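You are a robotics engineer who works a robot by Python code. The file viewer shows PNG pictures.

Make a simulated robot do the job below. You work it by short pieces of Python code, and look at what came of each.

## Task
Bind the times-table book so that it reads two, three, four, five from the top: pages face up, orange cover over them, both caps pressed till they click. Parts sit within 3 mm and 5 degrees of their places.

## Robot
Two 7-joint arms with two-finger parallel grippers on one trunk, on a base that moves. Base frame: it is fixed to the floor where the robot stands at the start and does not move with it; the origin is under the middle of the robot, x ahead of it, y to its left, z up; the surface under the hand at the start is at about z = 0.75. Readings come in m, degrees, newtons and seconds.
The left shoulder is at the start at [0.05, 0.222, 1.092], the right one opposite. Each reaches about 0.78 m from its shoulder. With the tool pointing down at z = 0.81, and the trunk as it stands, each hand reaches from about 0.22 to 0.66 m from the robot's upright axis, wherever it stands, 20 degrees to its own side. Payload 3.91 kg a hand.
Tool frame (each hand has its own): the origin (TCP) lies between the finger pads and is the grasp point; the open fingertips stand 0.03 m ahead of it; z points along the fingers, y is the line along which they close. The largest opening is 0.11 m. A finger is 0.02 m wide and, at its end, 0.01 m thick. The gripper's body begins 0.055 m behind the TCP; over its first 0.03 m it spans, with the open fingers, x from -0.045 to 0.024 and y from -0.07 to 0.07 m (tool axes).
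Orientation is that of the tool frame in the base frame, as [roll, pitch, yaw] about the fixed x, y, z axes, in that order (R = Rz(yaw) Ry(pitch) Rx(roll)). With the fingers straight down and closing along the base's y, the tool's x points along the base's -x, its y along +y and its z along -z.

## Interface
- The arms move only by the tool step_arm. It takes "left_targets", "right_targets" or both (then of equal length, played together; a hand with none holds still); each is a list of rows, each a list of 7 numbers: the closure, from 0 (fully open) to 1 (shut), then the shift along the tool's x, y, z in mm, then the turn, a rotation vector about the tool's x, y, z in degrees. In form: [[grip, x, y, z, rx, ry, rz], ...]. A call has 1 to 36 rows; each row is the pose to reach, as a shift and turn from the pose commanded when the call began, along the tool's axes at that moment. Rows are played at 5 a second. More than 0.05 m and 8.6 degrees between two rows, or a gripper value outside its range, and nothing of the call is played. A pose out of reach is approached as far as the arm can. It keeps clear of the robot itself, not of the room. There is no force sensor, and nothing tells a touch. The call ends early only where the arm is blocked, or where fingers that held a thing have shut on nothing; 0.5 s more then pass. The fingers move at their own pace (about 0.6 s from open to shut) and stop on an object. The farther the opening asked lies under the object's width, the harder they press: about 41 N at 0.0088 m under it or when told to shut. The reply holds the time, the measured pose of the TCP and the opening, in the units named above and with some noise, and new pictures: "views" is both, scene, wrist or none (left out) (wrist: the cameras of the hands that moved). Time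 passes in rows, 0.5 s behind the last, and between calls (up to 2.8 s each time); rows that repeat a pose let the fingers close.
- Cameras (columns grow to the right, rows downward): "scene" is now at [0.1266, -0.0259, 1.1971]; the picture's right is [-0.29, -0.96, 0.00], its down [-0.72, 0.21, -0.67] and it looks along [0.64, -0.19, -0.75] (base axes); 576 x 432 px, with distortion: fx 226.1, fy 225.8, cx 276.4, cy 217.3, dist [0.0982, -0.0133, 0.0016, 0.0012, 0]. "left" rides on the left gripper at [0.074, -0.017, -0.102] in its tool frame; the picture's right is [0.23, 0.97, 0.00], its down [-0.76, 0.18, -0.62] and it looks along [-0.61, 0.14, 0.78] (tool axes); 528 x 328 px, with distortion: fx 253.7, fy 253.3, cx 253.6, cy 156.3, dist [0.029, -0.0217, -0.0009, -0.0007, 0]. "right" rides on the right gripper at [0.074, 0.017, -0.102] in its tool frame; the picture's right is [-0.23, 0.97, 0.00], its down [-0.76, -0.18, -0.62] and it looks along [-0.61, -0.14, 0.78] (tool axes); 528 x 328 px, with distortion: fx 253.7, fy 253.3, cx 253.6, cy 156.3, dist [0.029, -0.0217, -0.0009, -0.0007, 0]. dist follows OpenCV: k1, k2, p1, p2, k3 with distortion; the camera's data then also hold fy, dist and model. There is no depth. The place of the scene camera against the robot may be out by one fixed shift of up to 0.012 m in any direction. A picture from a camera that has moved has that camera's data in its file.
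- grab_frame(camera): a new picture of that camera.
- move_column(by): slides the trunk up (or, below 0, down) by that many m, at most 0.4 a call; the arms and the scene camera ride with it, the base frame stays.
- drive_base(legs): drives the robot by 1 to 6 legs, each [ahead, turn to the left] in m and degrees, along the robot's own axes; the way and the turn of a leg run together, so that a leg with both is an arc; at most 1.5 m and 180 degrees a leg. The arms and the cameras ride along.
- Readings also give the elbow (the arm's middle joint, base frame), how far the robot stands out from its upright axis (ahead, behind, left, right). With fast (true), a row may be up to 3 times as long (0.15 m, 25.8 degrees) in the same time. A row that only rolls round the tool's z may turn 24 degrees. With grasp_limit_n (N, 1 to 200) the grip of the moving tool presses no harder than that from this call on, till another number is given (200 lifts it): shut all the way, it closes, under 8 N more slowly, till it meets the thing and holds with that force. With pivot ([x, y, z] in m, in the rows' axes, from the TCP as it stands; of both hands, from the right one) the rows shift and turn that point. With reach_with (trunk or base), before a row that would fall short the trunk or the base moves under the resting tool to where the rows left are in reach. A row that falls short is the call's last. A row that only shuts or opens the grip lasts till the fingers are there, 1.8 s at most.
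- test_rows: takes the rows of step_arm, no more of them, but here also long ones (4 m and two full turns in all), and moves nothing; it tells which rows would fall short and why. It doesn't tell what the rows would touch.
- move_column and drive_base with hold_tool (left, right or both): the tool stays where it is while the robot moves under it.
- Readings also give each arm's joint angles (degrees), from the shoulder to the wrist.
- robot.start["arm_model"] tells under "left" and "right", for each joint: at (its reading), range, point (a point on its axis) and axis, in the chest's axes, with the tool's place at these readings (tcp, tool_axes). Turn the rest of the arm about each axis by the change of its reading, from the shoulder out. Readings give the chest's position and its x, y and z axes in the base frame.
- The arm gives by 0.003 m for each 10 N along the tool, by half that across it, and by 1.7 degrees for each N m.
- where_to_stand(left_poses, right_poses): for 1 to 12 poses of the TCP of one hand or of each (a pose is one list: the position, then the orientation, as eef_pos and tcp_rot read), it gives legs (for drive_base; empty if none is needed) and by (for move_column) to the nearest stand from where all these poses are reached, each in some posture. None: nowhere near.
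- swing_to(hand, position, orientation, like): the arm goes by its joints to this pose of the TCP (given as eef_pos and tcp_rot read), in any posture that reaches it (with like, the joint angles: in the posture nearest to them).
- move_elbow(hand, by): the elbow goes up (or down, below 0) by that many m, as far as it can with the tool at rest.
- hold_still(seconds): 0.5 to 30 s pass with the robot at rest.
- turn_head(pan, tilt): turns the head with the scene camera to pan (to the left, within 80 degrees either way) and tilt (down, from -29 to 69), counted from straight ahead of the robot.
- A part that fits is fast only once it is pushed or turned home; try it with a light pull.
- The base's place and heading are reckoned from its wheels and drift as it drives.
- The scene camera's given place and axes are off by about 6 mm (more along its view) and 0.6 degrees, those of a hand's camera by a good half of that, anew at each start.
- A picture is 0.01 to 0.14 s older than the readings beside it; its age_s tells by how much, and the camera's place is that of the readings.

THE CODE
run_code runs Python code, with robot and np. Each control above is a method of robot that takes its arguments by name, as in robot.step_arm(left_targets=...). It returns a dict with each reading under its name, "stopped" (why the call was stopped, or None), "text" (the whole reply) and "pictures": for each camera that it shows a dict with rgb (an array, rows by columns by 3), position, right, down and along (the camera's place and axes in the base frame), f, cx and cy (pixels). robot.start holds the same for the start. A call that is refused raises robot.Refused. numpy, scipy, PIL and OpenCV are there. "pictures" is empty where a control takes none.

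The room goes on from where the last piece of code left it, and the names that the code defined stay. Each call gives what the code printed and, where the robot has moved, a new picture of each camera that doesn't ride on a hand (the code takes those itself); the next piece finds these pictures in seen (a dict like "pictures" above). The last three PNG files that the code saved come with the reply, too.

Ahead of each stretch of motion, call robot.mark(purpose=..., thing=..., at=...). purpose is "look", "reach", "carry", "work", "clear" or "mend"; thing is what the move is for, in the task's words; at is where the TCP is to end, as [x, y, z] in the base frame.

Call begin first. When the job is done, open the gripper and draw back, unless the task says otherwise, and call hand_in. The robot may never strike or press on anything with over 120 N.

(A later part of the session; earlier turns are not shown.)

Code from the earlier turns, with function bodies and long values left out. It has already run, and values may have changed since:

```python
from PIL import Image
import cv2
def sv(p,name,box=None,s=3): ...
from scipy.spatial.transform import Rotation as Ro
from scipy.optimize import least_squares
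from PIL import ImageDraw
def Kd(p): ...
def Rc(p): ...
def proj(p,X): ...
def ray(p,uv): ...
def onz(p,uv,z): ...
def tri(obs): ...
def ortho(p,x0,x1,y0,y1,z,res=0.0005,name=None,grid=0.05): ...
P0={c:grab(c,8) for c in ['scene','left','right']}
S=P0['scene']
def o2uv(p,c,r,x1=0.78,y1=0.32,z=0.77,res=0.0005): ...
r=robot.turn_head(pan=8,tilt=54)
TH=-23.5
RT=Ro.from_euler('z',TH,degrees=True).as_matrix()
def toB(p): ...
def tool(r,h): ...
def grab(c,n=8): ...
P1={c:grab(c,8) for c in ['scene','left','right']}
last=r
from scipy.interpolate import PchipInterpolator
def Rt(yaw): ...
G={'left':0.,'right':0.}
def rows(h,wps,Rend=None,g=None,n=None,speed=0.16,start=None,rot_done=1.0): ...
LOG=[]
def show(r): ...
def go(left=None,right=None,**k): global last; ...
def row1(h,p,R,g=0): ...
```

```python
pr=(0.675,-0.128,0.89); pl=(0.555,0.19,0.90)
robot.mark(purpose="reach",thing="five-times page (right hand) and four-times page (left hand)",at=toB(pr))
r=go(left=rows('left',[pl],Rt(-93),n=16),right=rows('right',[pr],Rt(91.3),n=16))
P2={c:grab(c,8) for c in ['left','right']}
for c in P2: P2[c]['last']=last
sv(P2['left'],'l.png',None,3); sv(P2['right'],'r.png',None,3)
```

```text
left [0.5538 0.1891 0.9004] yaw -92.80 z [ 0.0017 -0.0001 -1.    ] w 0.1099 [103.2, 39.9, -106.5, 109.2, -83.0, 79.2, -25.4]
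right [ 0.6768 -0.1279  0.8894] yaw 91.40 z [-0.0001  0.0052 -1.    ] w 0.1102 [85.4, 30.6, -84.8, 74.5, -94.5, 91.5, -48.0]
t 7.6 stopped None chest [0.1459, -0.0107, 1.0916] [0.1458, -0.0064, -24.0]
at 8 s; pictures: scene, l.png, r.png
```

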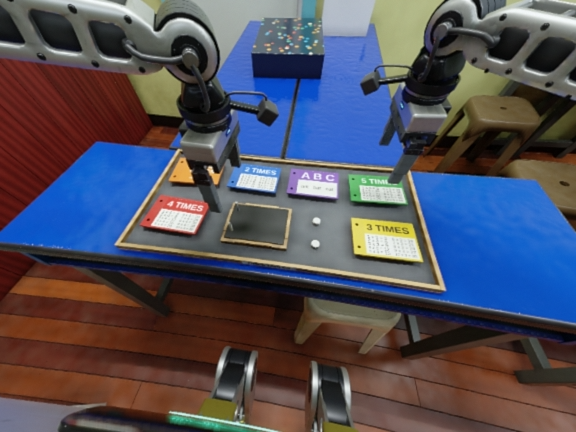

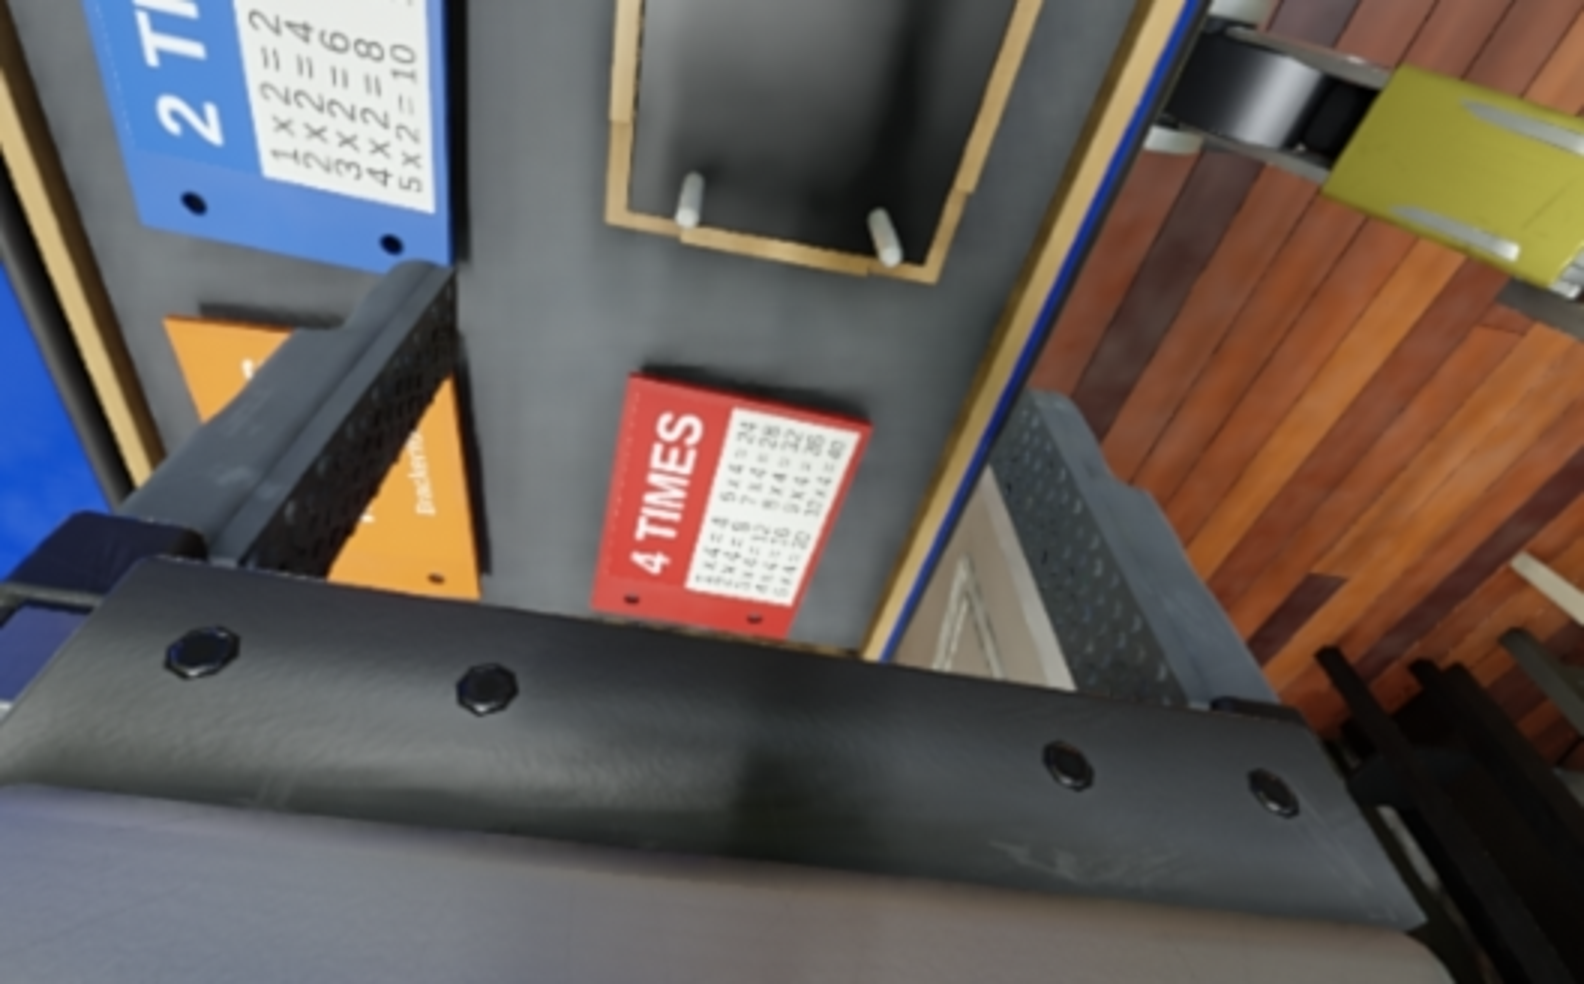

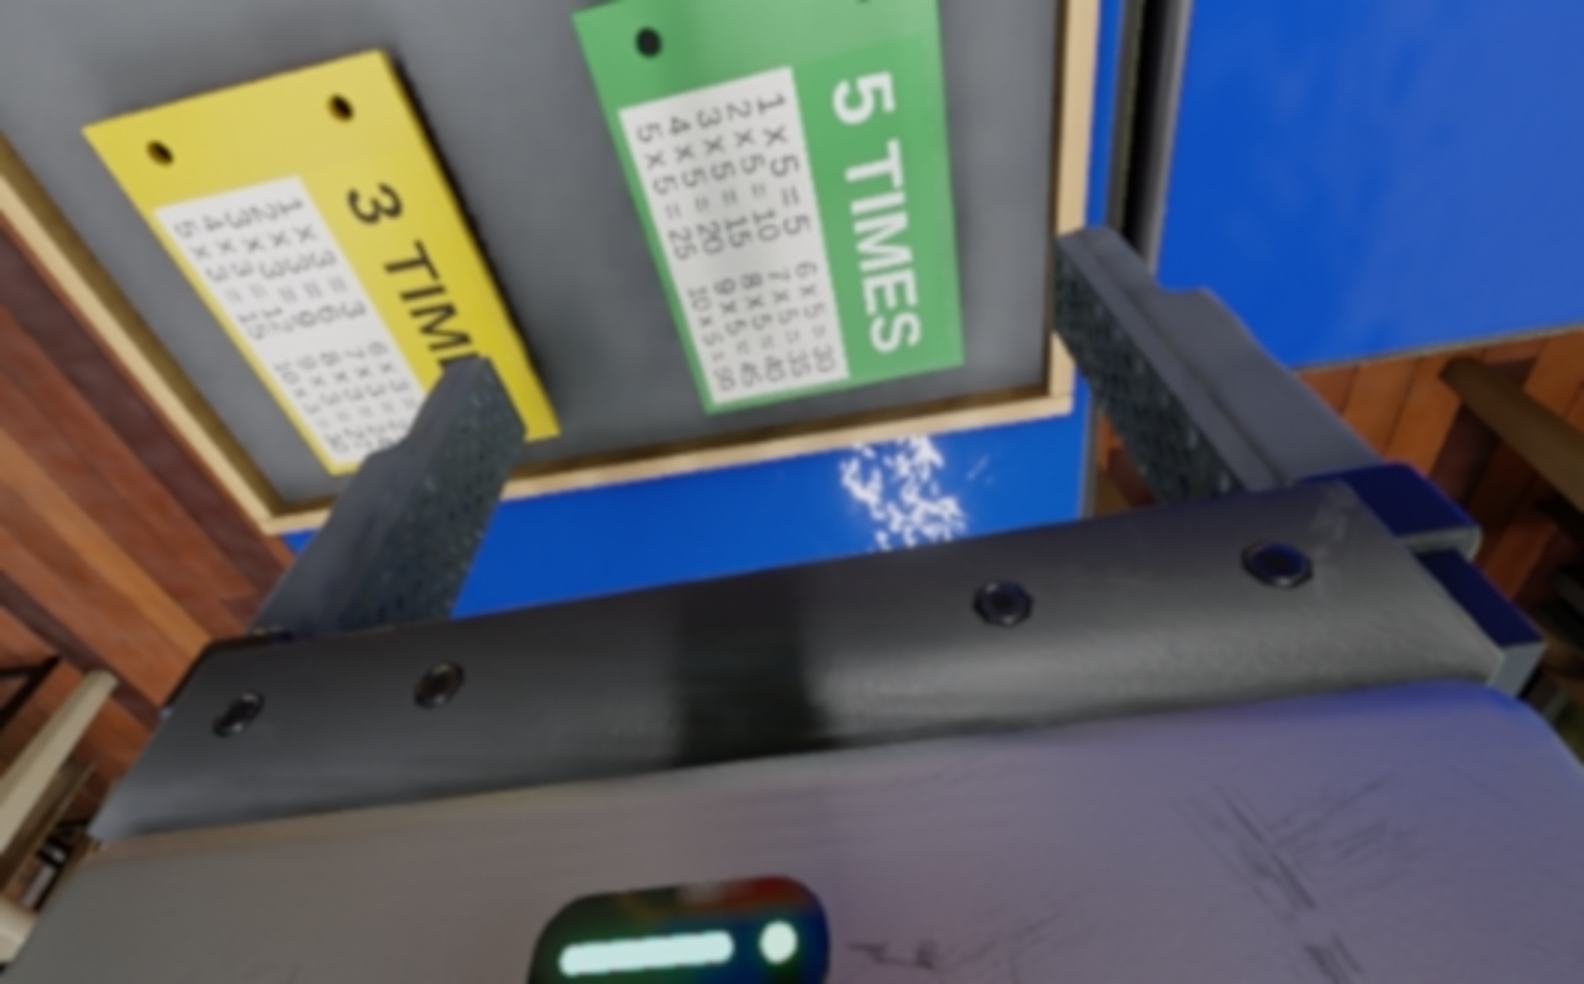

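```python
def zoom(p,box,s=10,pts=None,gam=1.0,ticks=10):
    x0,y0,x1,y1=box
    a=(255*(np.clip(p['rgbf'],0,255)/255)**gam).astype(np.uint8)
    im=Image.fromarray(a).crop(box).resize(((x1-x0)*s,(y1-y0)*s),Image.BICUBIC)
    d=ImageDraw.Draw(im,'RGBA')
    if ticks:
        for x in range(-(-x0//ticks)*ticks,x1,ticks):
            c=(x-x0+.5)*s; d.line([(c,0),(c,8)],fill=(255,255,0)); d.text((c+2,8),str(x),fill=(255,255,0))
        for y in range(-(-y0//ticks)*ticks,y1,ticks):
            c=(y-y0+.5)*s; d.line([(0,c),(8,c)],fill=(255,255,0)); d.text((10,c-4),str(y),fill=(255,255,0))
    if pts is not None:
        for q in pts:
            c,r=(q[0]-x0+.5)*s,(q[1]-y0+.5)*s; d.ellipse([c-1.5,r-1.5,c+1.5,r+1.5],fill=(255,0,255))
    return im
def tile(ims,name,cols=2):
    w=max(i.width for i in ims);h=max(i.height for i in ims); n=-(-len(ims)//cols)
    I=Image.new('RGB',(w*cols,h*n))
    for k,i in enumerate(ims): I.paste(i,(k%cols*w,k//cols*h))
    I.save(name)
zoom(P2['left'],(195,30,335,105),11).save('a.png')
tile([zoom(P1['left'],(115,75,175,125),10,gam=.6),zoom(P1['left'],(315,120,375,170),10,gam=.6),zoom(P1['right'],(130,110,190,160),10,gam=.6),zoom(P1['right'],(330,65,390,115),10,gam=.6)],'b.png')
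zoom(P2['right'],(10,0,230,100),7).save('c.png')
for h in ['left','right']:
    for p,rr in [(P1[h],None),(P2[h],last)]:
        if rr is None: continue
        t,R=tool(rr,h); print(h,R.T@(p['position']-t),Rc(p)@R)
    p=P0[h]; t=np.array(robot.start[h+'_eef_pos']); R=Ro.from_euler('xyz',robot.start[h+'_tcp_rot'],degrees=True).as_matrix(); print(h,R.T@(p['position']-t),Rc(p)@R)
```

```text
left [ 0.0745 -0.0171 -0.1013] [[ 0.2246  0.9744 -0.0009]
 [-0.7627  0.1752 -0.6226]
 [-0.6065  0.1406  0.7825]]
left [ 0.0753 -0.0182 -0.1017] [[ 0.2253  0.9743  0.0003]
 [-0.7634  0.1767 -0.6213]
 [-0.6054  0.1397  0.7836]]
right [ 0.0751  0.0168 -0.1021] [[-0.2301  0.9732 -0.0025]
 [-0.76   -0.1813 -0.6241]
 [-0.6078 -0.1417  0.7813]]
right [ 0.0731  0.017  -0.1027] [[-0.2255  0.9742 -0.0023]
 [-0.7612 -0.1777 -0.6237]
 [-0.6081 -0.1389  0.7816]]
at 8 s; pictures: a.png, b.png, c.png
```

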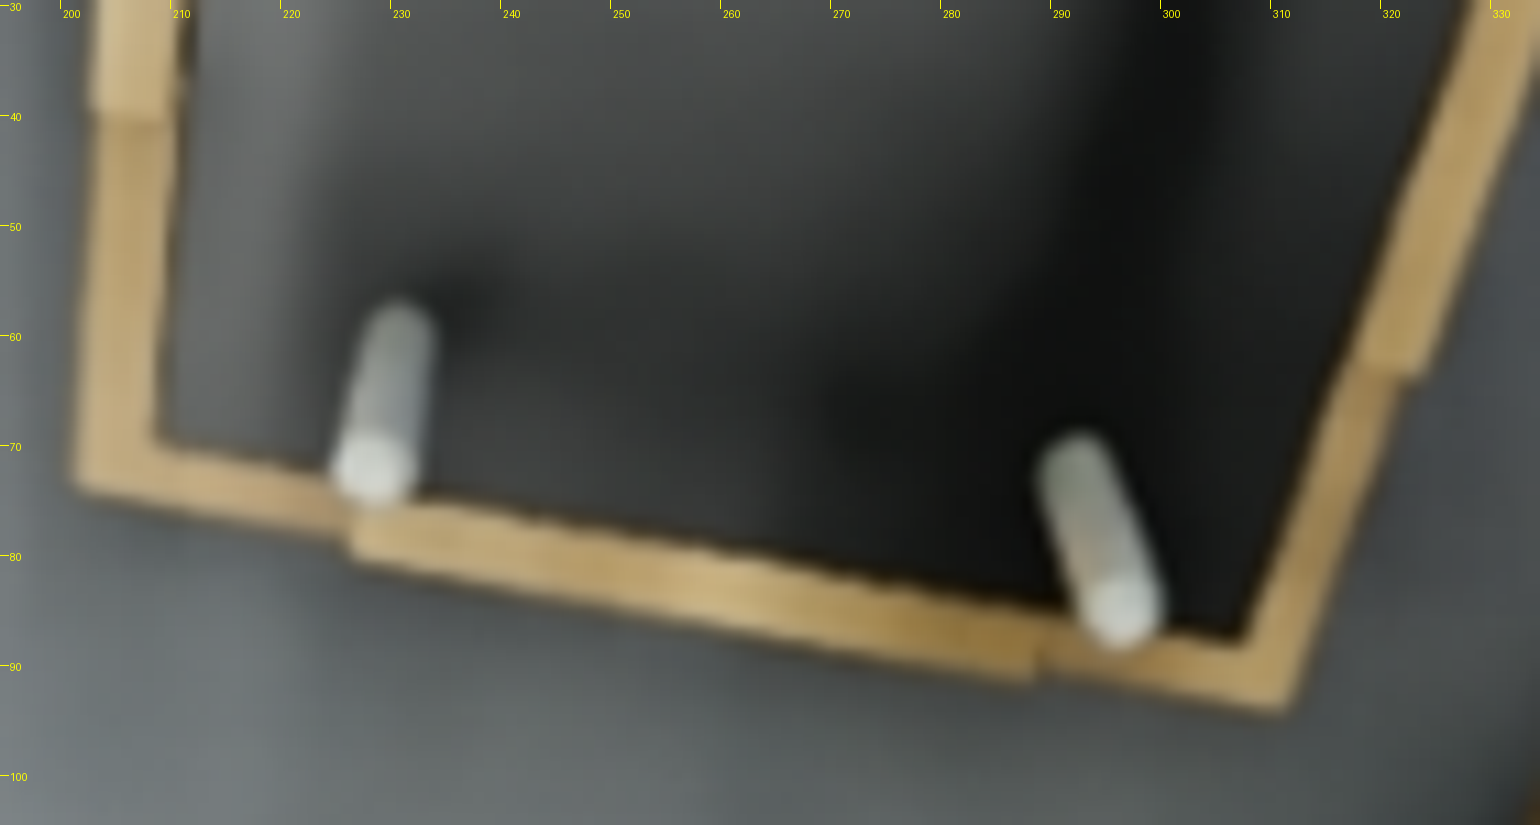

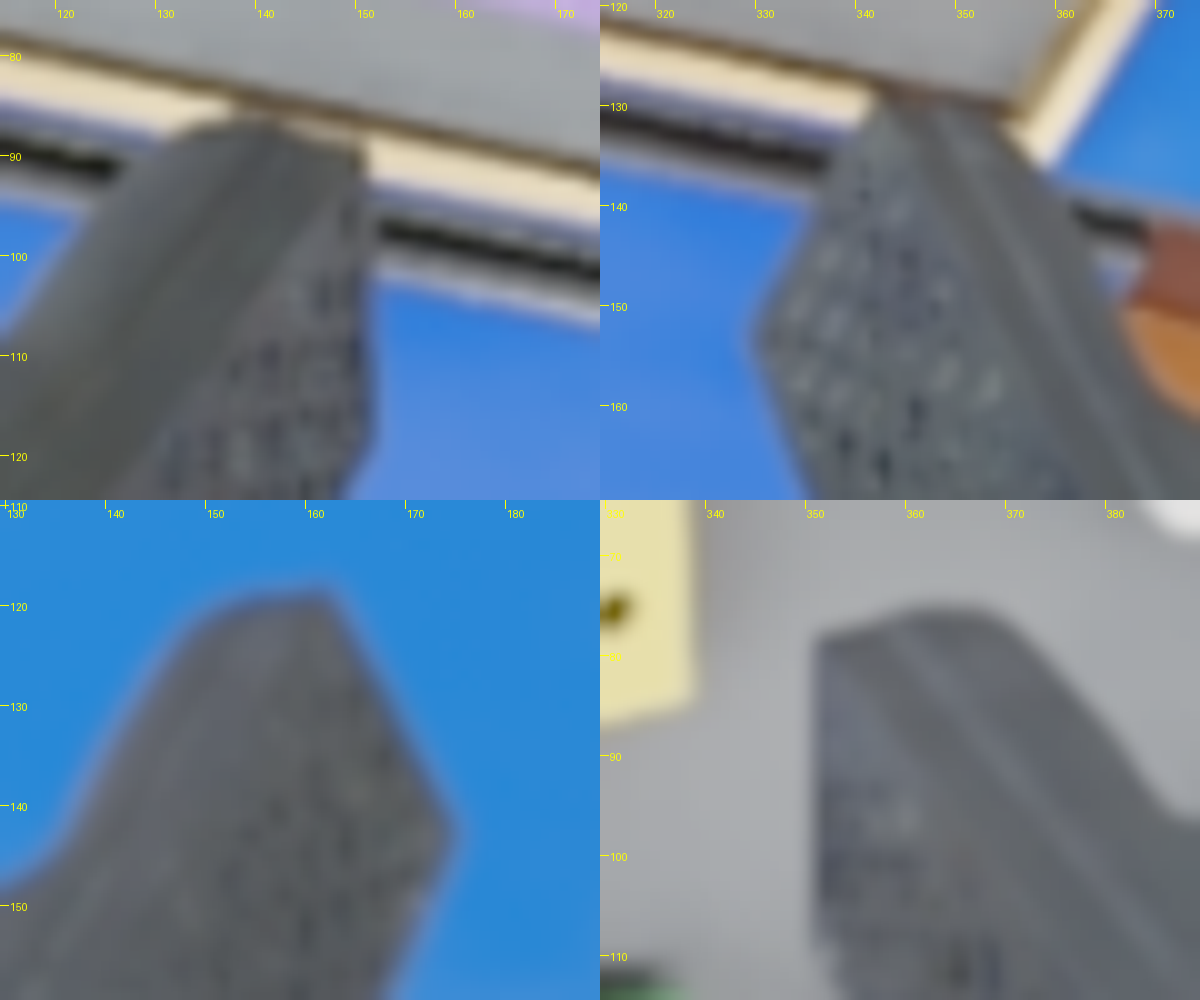

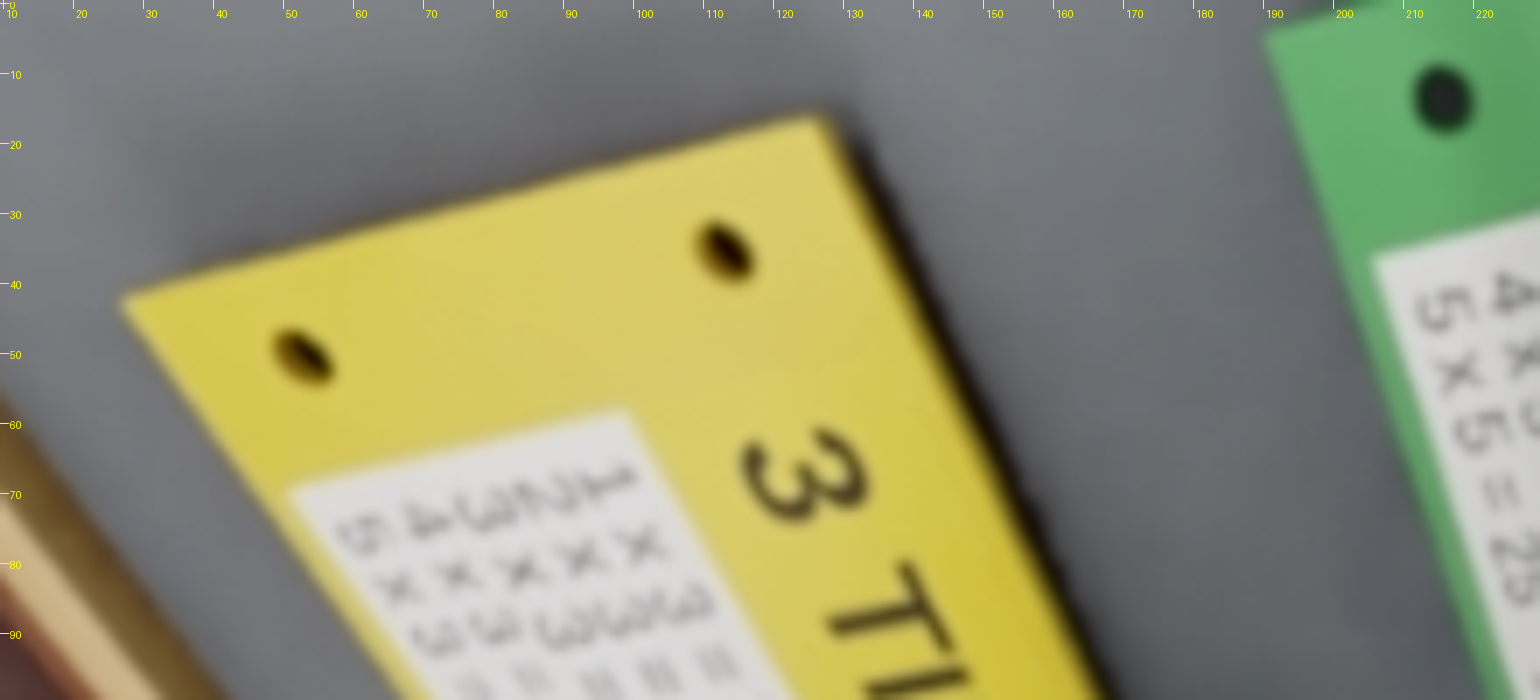

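```python
from scipy.ndimage import map_coordinates, gaussian_filter
V={}
for c in P0:
    p=dict(P0[c]); p['cam']=c; p['pre']=True
    for k in ['position','right','down','along']: p[k]=RT.T@p[k]
    V[c[0]+'0']=p
for c in P1: V[c[0]+'1']=P1[c]
for c in P2: V[c[0]+'2']=P2[c]
X={};PR={}
def par(n,v,s): X[n]=np.array(v,float); PR[n]=(np.array(v,float),np.broadcast_to(np.array(s,float),np.shape(v)).copy())
d2r=np.pi/180
par('m_scene',[0]*6,[.008]*3+[.6*d2r]*3); par('m_left',[0]*6,[.003]*3+[.4*d2r]*3); par('m_right',[0]*6,[.003]*3+[.4*d2r]*3)
par('drift',[0]*3,[.005,.005,1*d2r])
def addview(n,p): V[n]=p; par('v_'+n,[0]*6,[.0004]*3+[.08*d2r]*3)
for n in list(V): addview(n,V[n])
for n,v in dict(orange=(.690,.322,2.7),blue=(.687,.169,-1.7),purple=(.685,.017,-1.2),green=(.682,-.134,1.2),red=(.546,.322,-3.7),yellow=(.540,-.133,0.2)).items(): par(n,[v[0],v[1],v[2]*d2r],[.02,.02,.1])
par('zp',[.772],.01); par('dim',[.045,.0625],.003); par('hole',[.028,.052],.003); par('panel',[-.040,.008,-.059,.038],.005)
def cam(n,X=X):
    p=V[n]; R=Rc(p); m=X['m_'+p['cam']]+X['v_'+n]
    pos=p['position']+R.T@m[:3]; R=Ro.from_rotvec(m[3:]).as_matrix().T@R
    if p.get('pre'):
        D=Ro.from_euler('z',X['drift'][2]).as_matrix(); pos=D@pos+np.r_[X['drift'][:2],0]; R=R@D.T
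    q=dict(p); q.update(position=pos,right=R[0],down=R[1],along=R[2]); return q
def pg(n,loc,X=X):
    loc=np.atleast_2d(np.array(loc,float)); u,v,a=X[n][:3]; c,s=np.cos(a),np.sin(a)
    return np.c_[u+c*loc[:,0]-s*loc[:,1],v+s*loc[:,0]+c*loc[:,1],np.full(len(loc),X['zp'][0])]
def edge_loc(k,X=X):
    w,l=X['dim']; a,b,c,d=X['panel']
    return np.array({'near':[(-w,-l),(-w,l)],'far':[(w,l),(w,-l)],'left':[(-w,l),(w,l)],'right':[(w,-l),(-w,-l)],
     'pnear':[(a,c),(a,d)],'pfar':[(b,d),(b,c)],'pleft':[(a,d),(b,d)],'pright':[(b,c),(a,c)]}[k])
PT=[]  # (view, fn(X)->3D, uv, sigma)
ED=[]  # (view, fn(X)->2x3, normalised pts, sigma)
EX=[]
def solve(verbose=True,free=None):
    keys=list(X) if free is None else free; idx=np.cumsum([0]+[len(X[k]) for k in keys])
    def un(x):
        Y=dict(X); Y.update({k:PR[k][0]+PR[k][1]*x[idx[i]:idx[i+1]] for i,k in enumerate(keys)}); return Y
    def f(x,rep=False):
        Y=un(x); C={n:cam(n,Y) for n in V}; out=[]; tags=[]
        for n,fn,uv,s,t in PT: out.append((proj(C[n],fn(Y))[0]-uv)/s); tags.append((n,t,s))
        for n,fn,nm,s,t in ED:
            c=C[n]; E=(fn(Y)-c['position'])@np.array([c['right'],c['down'],c['along']]).T; l=np.cross(E[0],E[1]); l/=np.hypot(l[0],l[1])
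            out.append((nm@l)*c['f']/s); tags.append((n,t,s))
        for fn,s,t in EX: out.append(np.ravel(fn(Y))/s); tags.append(('x',t,s))
        if rep: return out,tags
        o=np.concatenate(out); o=np.sign(o)*np.sqrt(8*(np.sqrt(1+o*o/4)-1))
        return np.r_[o,x]
    x0=np.concatenate([(X[k]-PR[k][0])/PR[k][1] for k in keys])
    s=least_squares(f,x0,method='lm',diff_step=None,max_nfev=3000,xtol=1e-5,ftol=1e-5)
    X.update(un(s.x)); sd=np.sqrt(np.diag(np.linalg.inv(s.jac.T@s.jac)))
    out,tags=f(s.x,True)
    if verbose:
        print('cost',s.cost,'n',len(s.fun))
        for i,k in enumerate(keys):
            if verbose is True or k in verbose: print(k,np.round(X[k]*1000,2),'+-',np.round(sd[idx[i]:idx[i+1]]*PR[k][1]*1000,2))
        for o,t in zip(out,tags):
            if np.abs(o).max()>2.5: print('  big',t,np.round(o*t[2],2))
def holefn(n,sg): return lambda Y:pg(n,[sg*Y['hole'][0],Y['hole'][1]],Y)
def o1(n,c,r): return proj(V[n],[0.80-r*.0005,0.46-c*.0005,.772])[0]
init={'s1':dict(orange=[(171,289),(166,177)],blue=[(470,285),(474,172)],purple=[(773,289),(776,177)],green=[(1079,296),(1077,184)],red=[(164,564),(172,453)],yellow=[(1077,580),(1076,469)]),
'l1':dict(orange=[(177,271),(172,159)],blue=[(480,270),(485,158)],purple=[(786,274),(789,162)],green=[(1095,284),(1092,171)],red=[None,(180,439)]),
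'r1':dict(blue=[None,(478,170)],purple=[(778,288),None],green=[(1084,299),(1081,188)],yellow=[(1081,580),(1081,469)])}
for n in init:
    for g,hh in init[n].items():
        for sg,q in zip([-1,1],hh):
            if q: PT.append((n,holefn(g,sg),o1(n,*q),.6,g+' hole'))
init={'scene':dict(red=[(355,303),(406,205)],purple=[(1024,292),(1073,188)],yellow=[(1190,679),(1234,575)],green=[(1305,418),None],orange=[(468,52),None]),
'left':dict(red=[(371,296),(422,195)],purple=[(1048,283),(1095,180)],orange=[(487,39),None]),
'right':dict(red=[(352,300),None],yellow=[(1189,680),(1232,579)],green=[(1303,423),(1344,320)])}
for c in init:
    for g,hh in init[c].items():
        for sg,q in zip([-1,1],hh):
            if q: PT.append((c[0]+'0',holefn(g,sg),o2uv(P0[c],*q),.6,g+' hole'))
init={'l2':dict(blue=[(391,243),(194,203)],red=[(754,619),(631,599)],orange=[(436,578),None]),'r2':dict(yellow=[(160,153),(341,107)],green=[(649,42),None])}
for n in init:
    for g,hh in init[n].items():
        for sg,q in zip([-1,1],hh):
            if q: PT.append((n,holefn(g,sg),(np.array(q)+.5)/3-.5,.5,g+' hole'))
solve()
```

```text
cost 7.228688481153919 n 202
m_scene [ 3.97  0.09  0.4   2.12 -1.17  0.52] +- [3.78 3.52 2.23 5.37 5.72 3.  ]
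m_left [ 1.85 -2.85  0.39  1.05  5.39 -0.92] +- [1.43 1.9  1.81 3.95 3.29 3.24]
m_right [-0.36  2.12 -1.18 -1.37 -4.19 -4.24] +- [1.26 1.83 1.82 4.15 2.77 2.83]
drift [-2.2   0.13 -4.68] +- [1.08 1.76 2.6 ]
v_s0 [ 0.01 -0.01 -0.    0.08  0.1   0.08] +- [0.39 0.39 0.39 1.2  1.22 1.33]
v_l0 [ 0.14  0.17  0.07 -1.07  1.02 -0.1 ] +- [0.39 0.39 0.39 1.27 1.25 1.32]
v_r0 [-0.18 -0.13 -0.02  0.67 -1.12 -0.37] +- [0.39 0.39 0.39 1.28 1.23 1.33]
v_s1 [-0.    0.01  0.   -0.04 -0.13 -0.08] +- [0.39 0.39 0.39 1.21 1.23 1.32]
v_l1 [-0.05 -0.22  0.02  1.09 -0.48  0.13] +- [0.39 0.38 0.39 1.26 1.23 1.3 ]
v_r1 [ 0.19  0.12 -0.03 -0.59  0.96  0.2 ] +- [0.39 0.39 0.39 1.28 1.24 1.32]
v_l2 [-0.06  0.   -0.08  0.02 -0.33 -0.06] +- [0.39 0.38 0.39 1.3  1.34 1.35]
v_r2 [-0.01  0.04  0.02 -0.13 -0.01 -0.01] +- [0.4  0.39 0.4  1.38 1.38 1.37]
orange [689.81 322.86  48.64] +- [ 1.71  3.31 20.38]
blue [686.71 169.59 -36.55] +- [ 1.1   3.02 10.85]
purple [685.47  17.57 -23.61] +- [ 1.15  2.97 13.76]
green [ 683.78 -134.48   27.53] +- [ 1.1   2.89 12.51]
red [544.76 322.   -64.09] +- [ 1.5   3.23 15.1 ]
yellow [ 540.65 -133.73    8.14] +- [0.88 2.88 7.94]
zp [770.89] +- [2.4]
dim [45.  62.5] +- [3. 3.]
hole [27.99 52.02] +- [0.19 2.82]
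panel [-40.   8. -59.  38.] +- [5. 5. 5. 5.]
at 8 s; pictures: none, as the robot has not moved
```

```python
MASK={}
def mk(polys):
    m=np.zeros((328,528),np.uint8)
    for q in polys: cv2.fillPoly(m,[np.round(np.array(q)/3).astype(np.int32)],1)
    return cv2.dilate(m,np.ones((9,9),np.uint8))
MASK['left']=mk([[(0,560),(70,510),(110,510),(290,330),(340,320),(395,258),(456,265),(458,355),(330,580),(1075,690),(985,460),(1028,388),(1065,395),(1110,480),(1150,495),(1290,710),(1584,984),(0,984)]])
MASK['right']=mk([[(0,984),(90,830),(205,640),(260,625),(365,455),(405,435),(450,365),(488,352),(527,428),(452,618),(1130,510),(1180,505),(1054,325),(1054,235),(1110,226),(1165,290),(1210,288),(1385,462),(1420,465),(1545,650),(1584,984)]])
def samp(img,uv): return np.stack([map_coordinates(img[...,k],[uv[...,1],uv[...,0]],order=1,mode='nearest') for k in range(3)],-1)
def find_edge(p,E,kind,mask=None,rng=2.0,N=40):
    P3=E[0]+np.linspace(.08,.92,N)[:,None]*(E[1]-E[0])
    cc=(P3-p['position'])@Rc(p).T
    uv=proj(p,P3); tg=proj(p,P3+1e-3*(E[1]-E[0]))-uv; tg/=np.linalg.norm(tg,axis=1,keepdims=True); nr=np.c_[-tg[:,1],tg[:,0]]
    H,W=p['rgb'].shape[:2]
    ok=(uv[:,0]>4)&(uv[:,0]<W-5)&(uv[:,1]>4)&(uv[:,1]<H-5)&(cc[:,2]>0)&(np.hypot(cc[:,0],cc[:,1])<1.5*cc[:,2])
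    if mask is not None: ok&=mask[np.clip(uv[:,1].astype(int),0,H-1),np.clip(uv[:,0].astype(int),0,W-1)]==0
    if ok.sum()<8: return None
    uv,nr=uv[ok],nr[ok]; s=np.arange(-rng,rng+.01,.1)
    if 'sm' not in p: p['sm']=gaussian_filter(p['rgbf'],(.6,.6,0))
    Q=uv[:,None]+s[None,:,None]*nr[:,None]
    g=np.linalg.norm(samp(p['sm'],Q+.5*nr[:,None])-samp(p['sm'],Q-.5*nr[:,None]),axis=-1)
    g=gaussian_filter(g,(0,3),mode='nearest'); k=g.argmax(1); good=(k>1)&(k<len(s)-2)&(g.max(1)>8)
    if good.sum()<8: return None
    pts=(uv+s[k][:,None]*nr)[good]
    K,d=Kd(p); nm=cv2.undistortPointsIter(pts.reshape(-1,1,2),K,d,None,None,(3,50,1e-9)).reshape(-1,2)
    keep=np.ones(len(nm),bool)
    for it in range(4):
        m=nm[keep].mean(0); vt=np.linalg.svd(nm[keep]-m)[2]; res=(nm-m)@vt[1]*p['f']; keep=np.abs(res)<max(.25,2*np.median(np.abs(res))*1.5)
    if keep.sum()<8 or res[keep].std()>.35: return None
    t=(nm[keep]-m)@vt[0]
    if np.ptp(t)*p['f']<10: return None
    return np.c_[np.array([m-t.std()*vt[0],m+t.std()*vt[0]]),[1,1]],pts[keep]
def meas_pages(n,pages,mask='def'):
    global ED
    ED[:]=[e for e in ED if not(e[0]==n and e[4].split()[0] in pages)]
    p=cam(n); allp=[]
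    if isinstance(mask,str): mask=MASK.get(p['cam'])
    for g in pages:
        for k in ['near','far','left','right']+([] if g=='orange' else ['pfar','pleft','pnear','pright']):
            E=pg(g,edge_loc(k)); dirn=(E[1]-E[0])/np.linalg.norm(E[1]-E[0]); out=np.array([-dirn[1],dirn[0],0]); mid=E.mean(0)
            if k[0]!='p' and (p['position']-mid)@out>0.01: continue
            sc=np.linalg.norm(proj(p,mid+out*.004)-proj(p,mid))
            if g!='orange' and k in['near','right','pnear','pright'] and sc<3.5: continue
            m=find_edge(p,E,k,mask,rng=1.8)
            if m is None: continue
            ED.append((n,(lambda Y,g=g,k=k:pg(g,edge_loc(k,Y),Y)),m[0],.2 if k[0]=='p' else .3,g+' '+k)); allp+=list(m[1])
    return allp
ALL=['orange','blue','purple','green','red','yellow']
for it in range(2):
    pts={n:meas_pages(n,ALL if n!='s0' else ['orange','blue','red','yellow']) for n in V}
    solve(it==1)
zoom(V['l2'],(0,0,528,230),3,pts['l2']).save('a.png'); zoom(V['r2'],(0,0,528,230),3,pts['r2']).save('b.png')
```

```text
code10:16: RuntimeWarning: invalid value encountered in cast
  if mask is not None: ok&=mask[np.clip(uv[:,1].astype(int),0,H-1),np.clip(uv[:,0].astype(int),0,W-1)]==0
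cost 37.85450410220409 n 398
m_scene [ 6.84  0.44  0.4   2.31 -5.55  0.02] +- [1.77 1.8  1.77 2.28 2.83 1.93]
m_left [ 2.75 -3.18  0.31  0.34  3.89 -0.73] +- [0.72 1.48 1.63 2.17 1.88 2.01]
m_right [-0.7   2.18 -1.04 -0.63 -3.34 -5.56] +- [0.74 1.45 1.65 2.15 1.83 1.91]
drift [-2.54  0.2  -5.81] +- [0.72 0.98 1.36]
v_s0 [ 0.01 -0.08 -0.03 -0.01 -0.11  0.15] +- [0.39 0.38 0.37 1.11 1.14 1.16]
v_l0 [ 0.26  0.23  0.19 -1.6   2.06  0.17] +- [0.38 0.38 0.38 1.16 1.16 1.12]
v_r0 [-0.35 -0.15 -0.14  0.7  -1.29 -0.01] +- [0.38 0.38 0.37 1.16 1.11 1.16]
v_s1 [ 0.01  0.08  0.03  0.05  0.01 -0.15] +- [0.39 0.38 0.37 1.12 1.14 1.15]
v_l1 [-0.08 -0.42  0.05  1.84 -1.11  0.53] +- [0.38 0.36 0.36 1.17 1.13 1.09]
v_r1 [ 0.31  0.13  0.04 -0.79  0.52  0.23] +- [0.37 0.38 0.38 1.18 1.09 1.08]
v_l2 [-0.13  0.14 -0.24 -0.22 -0.8  -0.73] +- [0.39 0.37 0.38 1.22 1.24 1.21]
v_r2 [ 0.03  0.06  0.08  0.06  0.63 -0.44] +- [0.39 0.39 0.39 1.33 1.25 1.16]
orange [689.5  322.83  43.48] +- [0.99 0.9  4.94]
blue [686.14 169.5  -43.81] +- [0.7  0.7  3.39]
purple [684.54  17.26 -25.35] +- [0.57 0.63 4.61]
green [ 683.22 -134.84   25.23] +- [0.57 0.56 3.01]
red [544.62 322.13 -63.48] +- [0.89 0.89 3.49]
yellow [ 540.42 -134.27    8.63] +- [0.47 0.52 3.2 ]
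zp [771.31] +- [2.11]
dim [44.78 62.66] +- [0.14 0.29]
hole [27.94 52.08] +- [0.14 0.31]
panel [-41.26   6.66 -59.    39.05] +- [0.16 0.1  5.   0.29]
  big ('s0', 'blue far', 0.3) [-0.8  -1.24]
at 8 s; pictures: a.png, b.png
```

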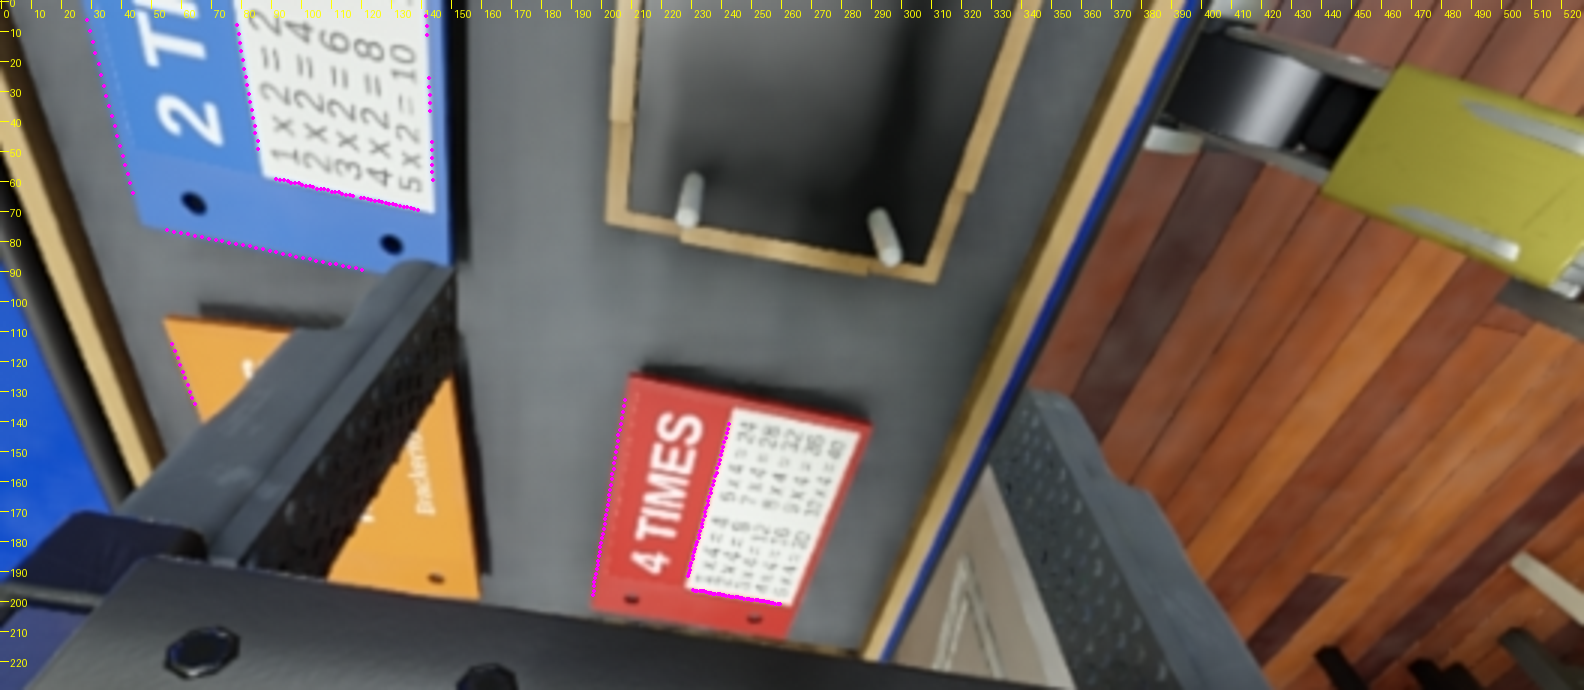

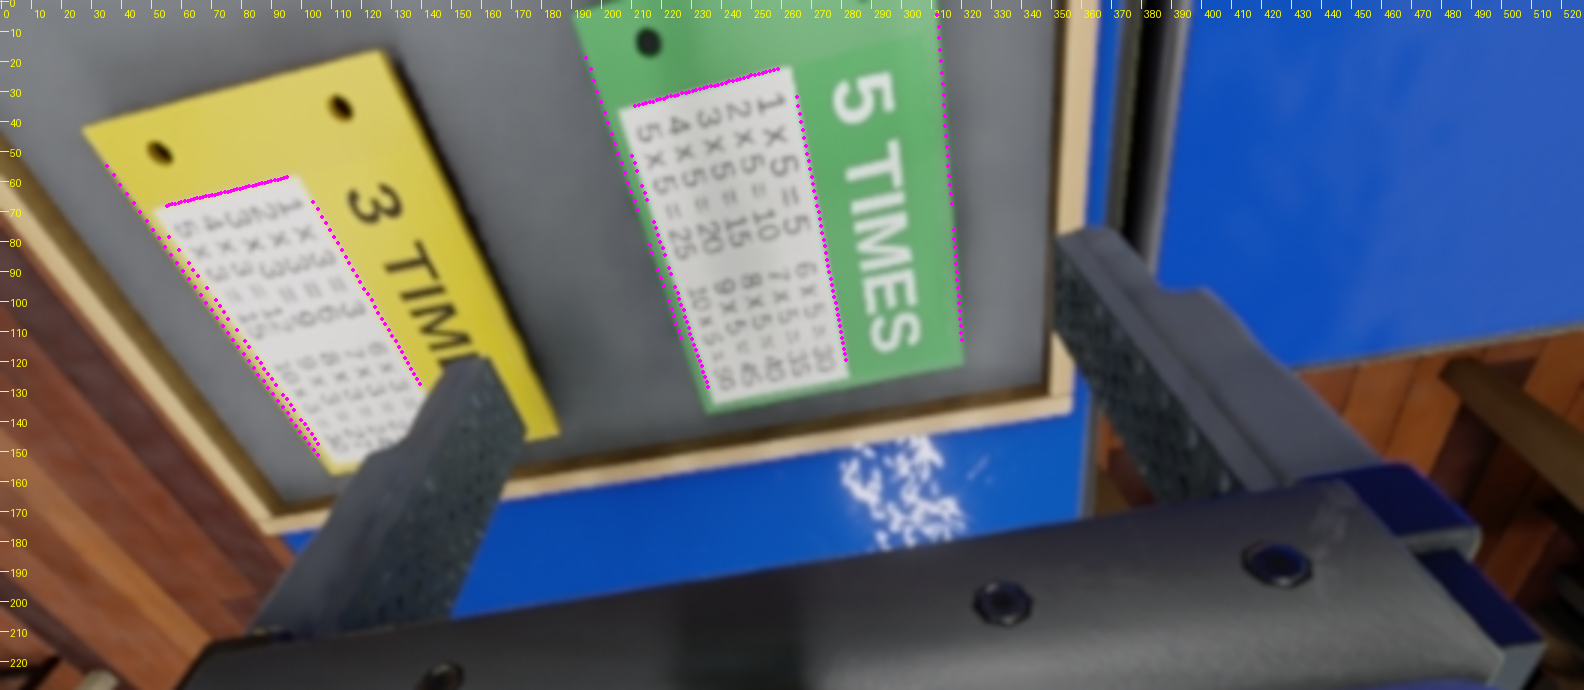

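```python
import warnings; warnings.filterwarnings('ignore')
def mount(h):
    s=1 if h=='left' else -1; az=13.1*d2r; el=38.55*d2r
    right=np.array([s*np.sin(az),np.cos(az),0]); along=np.array([-np.sin(el)*np.cos(az),s*np.sin(el)*np.sin(az),np.cos(el)])
    return np.array([.074,-s*.0172,-.102]),np.array([right,np.cross(along,right),along])
def ctool(p):
    c,M=mount(p['cam']); R=Rc(p).T@M; return p['position']-R@c,R
def pp(t): print(t[0],'yaw %.2f'%np.degrees(np.arctan2(t[1][1,0],t[1][0,0])),t[1][:,2])
for n in ['l0','l2','r0','r2']:
    h=V[n]['cam']; print(n); pp(ctool(V[n])); pp(tool(robot.start if n[1]=='0' else last,h))
par('tip',[.009,.055,.03],[.002,.0002,.0006])
for n,q in {'l2':[(151.3,88.7),(152.3,119),(342.3,128),(329.3,153)],'r2':[(162.7,117.8),(175.7,143),(351,78),(351,108.5)]}.items():
    t,R=ctool(V[n])
    for sg,uv in zip([(1,-1,1),(-1,-1,1),(1,1,1),(-1,1,1)],q):
        c=cam(n); o=R.T@(c['position']-t); d=R.T@ray(c,uv)[0]; print(n,sg,o+d*(sg[1]*.055-o[1])/d[1])
par('bind',[.545,.132,-.01],[.02,.02,.1]); par('zb',[.77,.80],.02)
def postfn(sg,k):
    def f(Y):
        q=pg('bind',[sg*Y['hole'][0],Y['hole'][1]],Y); q[:,2]=Y['zb'][k]; return q
    return f
for n,sg,k,uv,s in [('l2',1,1,(228.3,71.8),.3),('l2',-1,1,(296.3,84.8),.3),('l2',1,0,(230.9,59.8),.3),('l2',-1,0,(292.2,71.9),.3),
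  ('s1',1,1,o1('s1',521,411),.6),('s1',-1,1,o1('s1',521,536),.6),('s1',-1,0,o1('s1',541,571),1),('s1',1,0,o1('s1',543,458),1),
  ('s0',1,1,o2uv(P0['scene'],746,288),.5),('l0',1,1,o2uv(P0['left'],784,321),.5),('l0',-1,1,o2uv(P0['left'],734,432),.5),('r0',1,1,o2uv(P0['right'],716,299),.7)]:
    PT.append((n,postfn(sg,k),np.array(uv),s,'post'))
par('capF',[.565,.005,.772],.02); par('capN',[.505,.005,.772],.02)
for n,k,uv in [('s1','capF',o1('s1',902,470)),('s1','capN',o1('s1',900,589)),('r1','capF',o1('r1',913,468)),('r1','capN',o1('r1',911,586)),('s0','capF',o2uv(P0['scene'],1071,512)),('s0','capN',o2uv(P0['scene'],1024,621)),('r0','capF',o2uv(P0['right'],1076,512)),('r0','capN',o2uv(P0['right'],1028,620)),('l0','capF',o2uv(P0['left'],1093,502))]:
    PT.append((n,(lambda Y,k=k:Y[k]),uv,.5,k))
solve(['bind','zb','zp','capF','capN','green','red','m_left','m_right'])
```

```text
l0
[0.3929 0.2833 1.0991] yaw -156.48 [-0.0001 -0.001  -1.    ]
[0.3937 0.2849 1.0996] yaw -156.40 [ 0.0016  0.0007 -1.    ]
l2
[0.5538 0.1886 0.8996] yaw -92.92 [ 0.0009 -0.001  -1.    ]
[0.5538 0.1891 0.9004] yaw -92.80 [ 0.0017 -0.0001 -1.    ]
r0
[ 0.3985 -0.0673  1.039 ] yaw -156.53 [ 0.0009  0.0008 -1.    ]
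[ 0.3976 -0.0678  1.0382] yaw -156.60 [ 0.0007 -0.0016 -1.    ]
r2
[ 0.6764 -0.1269  0.8896] yaw 91.20 [ 0.0021  0.0036 -1.    ]
[ 0.6768 -0.1279  0.8894] yaw 91.40 [-0.0001  0.0052 -1.    ]
l2 (1, -1, 1) [ 0.0094 -0.055   0.0288]
l2 (-1, -1, 1) [-0.0101 -0.055   0.0296]
l2 (1, 1, 1) [0.01   0.055  0.0288]
l2 (-1, 1, 1) [-0.0089  0.055   0.0283]
r2 (1, -1, 1) [ 0.01   -0.055   0.0296]
r2 (-1, -1, 1) [-0.009  -0.055   0.0295]
r2 (1, 1, 1) [0.0099 0.055  0.0303]
r2 (-1, 1, 1) [-0.0085  0.055   0.0296]
cost 40.25922294681621 n 454
m_left [ 2.79 -3.21  0.22  0.15  4.01 -1.08] +- [0.69 1.44 1.6  2.05 1.82 1.94]
m_right [-0.57  2.19 -1.2  -0.74 -3.52 -5.66] +- [0.72 1.42 1.61 2.12 1.8  1.87]
green [ 683.31 -134.78   25.22] +- [0.55 0.55 2.98]
red [544.56 322.2  -63.3 ] +- [0.87 0.88 3.46]
zp [771.36] +- [2.06]
bind [542.75 134.61 -11.34] +- [0.7  0.66 4.92]
zb [771.72 800.56] +- [2.2 2.1]
capF [569.89   4.31 766.46] +- [0.73 0.57 2.22]
capN [509.8    5.11 766.38] +- [0.87 0.77 2.57]
  big ('s0', 'blue far', 0.3) [-0.81 -1.24]
at 8 s; pictures: none, as the robot has not moved
```

```python
TIPS={'l2':[(151.3,88.7),(152.3,119),(342.3,128),(329.3,153)],'r2':[(162.7,117.8),(175.7,143),(351,78),(351,108.5)]}
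def camtool(h,Y=X):  # calibrated camera in the tool frame
    c,M=mount(h); m=Y['m_'+h]; R=Ro.from_rotvec(m[3:]).as_matrix().T@M
    q=dict(V[h[0]+'2']); q.update(position=c+M.T@m[:3],right=R[0],down=R[1],along=R[2]); q.pop('sm',None); return q
for n,q in TIPS.items():
    h=V[n]['cam']
    EX.append(((lambda Y,h=h,q=q:proj(camtool(h,Y),np.array([(1,-1,1),(-1,-1,1),(1,1,1),(-1,1,1)])*Y['tip'])-np.array(q)),.7,'tips'+h))
solve(['bind','zb','zp','capF','capN','green','red','m_left','m_right','tip'])
c=cam('l2')
def ln(a,b,n=12): return np.array(a)+np.linspace(0,1,n)[:,None]*(np.array(b)-np.array(a))
E=pg('red',edge_loc('right')); pts=np.r_[proj(c,ln(*E)),proj(c,ln(*E)-[0,0,.004])]
a=zoom(c,(200,112,300,152),14,pts,gam=.7)
c2=cam('r2'); E=pg('yellow',edge_loc('far')); pts=np.r_[proj(c2,ln(*E,30)),proj(c2,ln(*E,30)-[0,0,.004])]
b=zoom(c2,(100,10,200,50),14,pts,gam=.7)
tile([a,b],'a.png',1)
# plate corners / wall corners in l2
for z in [.765,.767,.769,.771,.773,.775]:
    print(z,'plate',onz(c,[(201.2,74),(311.7,94.3),(226.3,78.2),(321.7,64)],z)[:,:2].ravel(),'wall',onz(c,[(226.3,80.3),(288.7,91.7),(323.6,64.2),(202.6,40)],z)[:,:2].ravel())
tile([zoom(V['s1'],(215,195,330,255),12,gam=.7),zoom(V['s0'],(215,180,330,235),12,gam=.7)],'b.png',1)
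q=proj(cam('r1'),X['capF'])[0].astype(int); q0=proj(cam('r0'),X['capF'])[0].astype(int)
tile([zoom(V['r1'],(q[0]-25,max(0,q[1]-45),q[0]+25,q[1]+15),14),zoom(V['r0'],(q0[0]-25,q0[1]-45,q0[0]+25,q0[1]+15),14)],'c.png')
```

```text
cost 42.06190123078312 n 470
m_left [ 2.41 -3.74  0.62 -0.67  3.08 -0.09] +- [0.33 0.49 0.7  1.68 1.66 1.39]
m_right [-0.29  2.7  -0.69  0.54 -4.43 -4.6 ] +- [0.33 0.51 0.7  1.81 1.49 1.42]
green [ 683.33 -135.02   23.82] +- [0.44 0.45 2.65]
red [545.28 321.82 -64.45] +- [0.58 0.67 3.25]
zp [771.18] +- [0.95]
tip [ 9.51 55.09 29.96] +- [0.16 0.17 0.57]
bind [543.27 134.39 -12.53] +- [0.48 0.5  4.68]
zb [771.52 800.29] +- [1.23 1.05]
capF [570.18   4.17 766.31] +- [0.68 0.48 1.27]
capN [510.14   5.05 766.32] +- [0.81 0.69 1.81]
  big ('s0', 'blue far', 0.3) [-0.81 -1.24]
0.765 plate [0.5977 0.2062 0.4896 0.2071 0.5742 0.2059 0.4901 0.1772] wall [0.574  0.2079 0.5126 0.2084 0.4883 0.1771 0.598  0.1761]
0.767 plate [0.5974 0.2053 0.4902 0.2062 0.5741 0.2051 0.4907 0.1767] wall [0.5739 0.2071 0.513  0.2076 0.489  0.1765 0.5977 0.1756]
0.769 plate [0.5971 0.2045 0.4909 0.2054 0.5741 0.2043 0.4914 0.1761] wall [0.5738 0.2063 0.5135 0.2068 0.4897 0.176  0.5974 0.175 ]
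0.771 plate [0.5969 0.2037 0.4915 0.2046 0.574  0.2035 0.492  0.1755] wall [0.5738 0.2054 0.5139 0.2059 0.4903 0.1754 0.5971 0.1745]
0.773 plate [0.5966 0.2029 0.4922 0.2038 0.5739 0.2027 0.4927 0.175 ] wall [0.5737 0.2046 0.5144 0.2051 0.491  0.1748 0.5968 0.1739]
0.775 plate [0.5963 0.2021 0.4928 0.203  0.5738 0.2018 0.4933 0.1744] wall [0.5736 0.2038 0.5149 0.2043 0.4916 0.1743 0.5966 0.1733]
at 8 s; pictures: a.png, b.png, c.png
```

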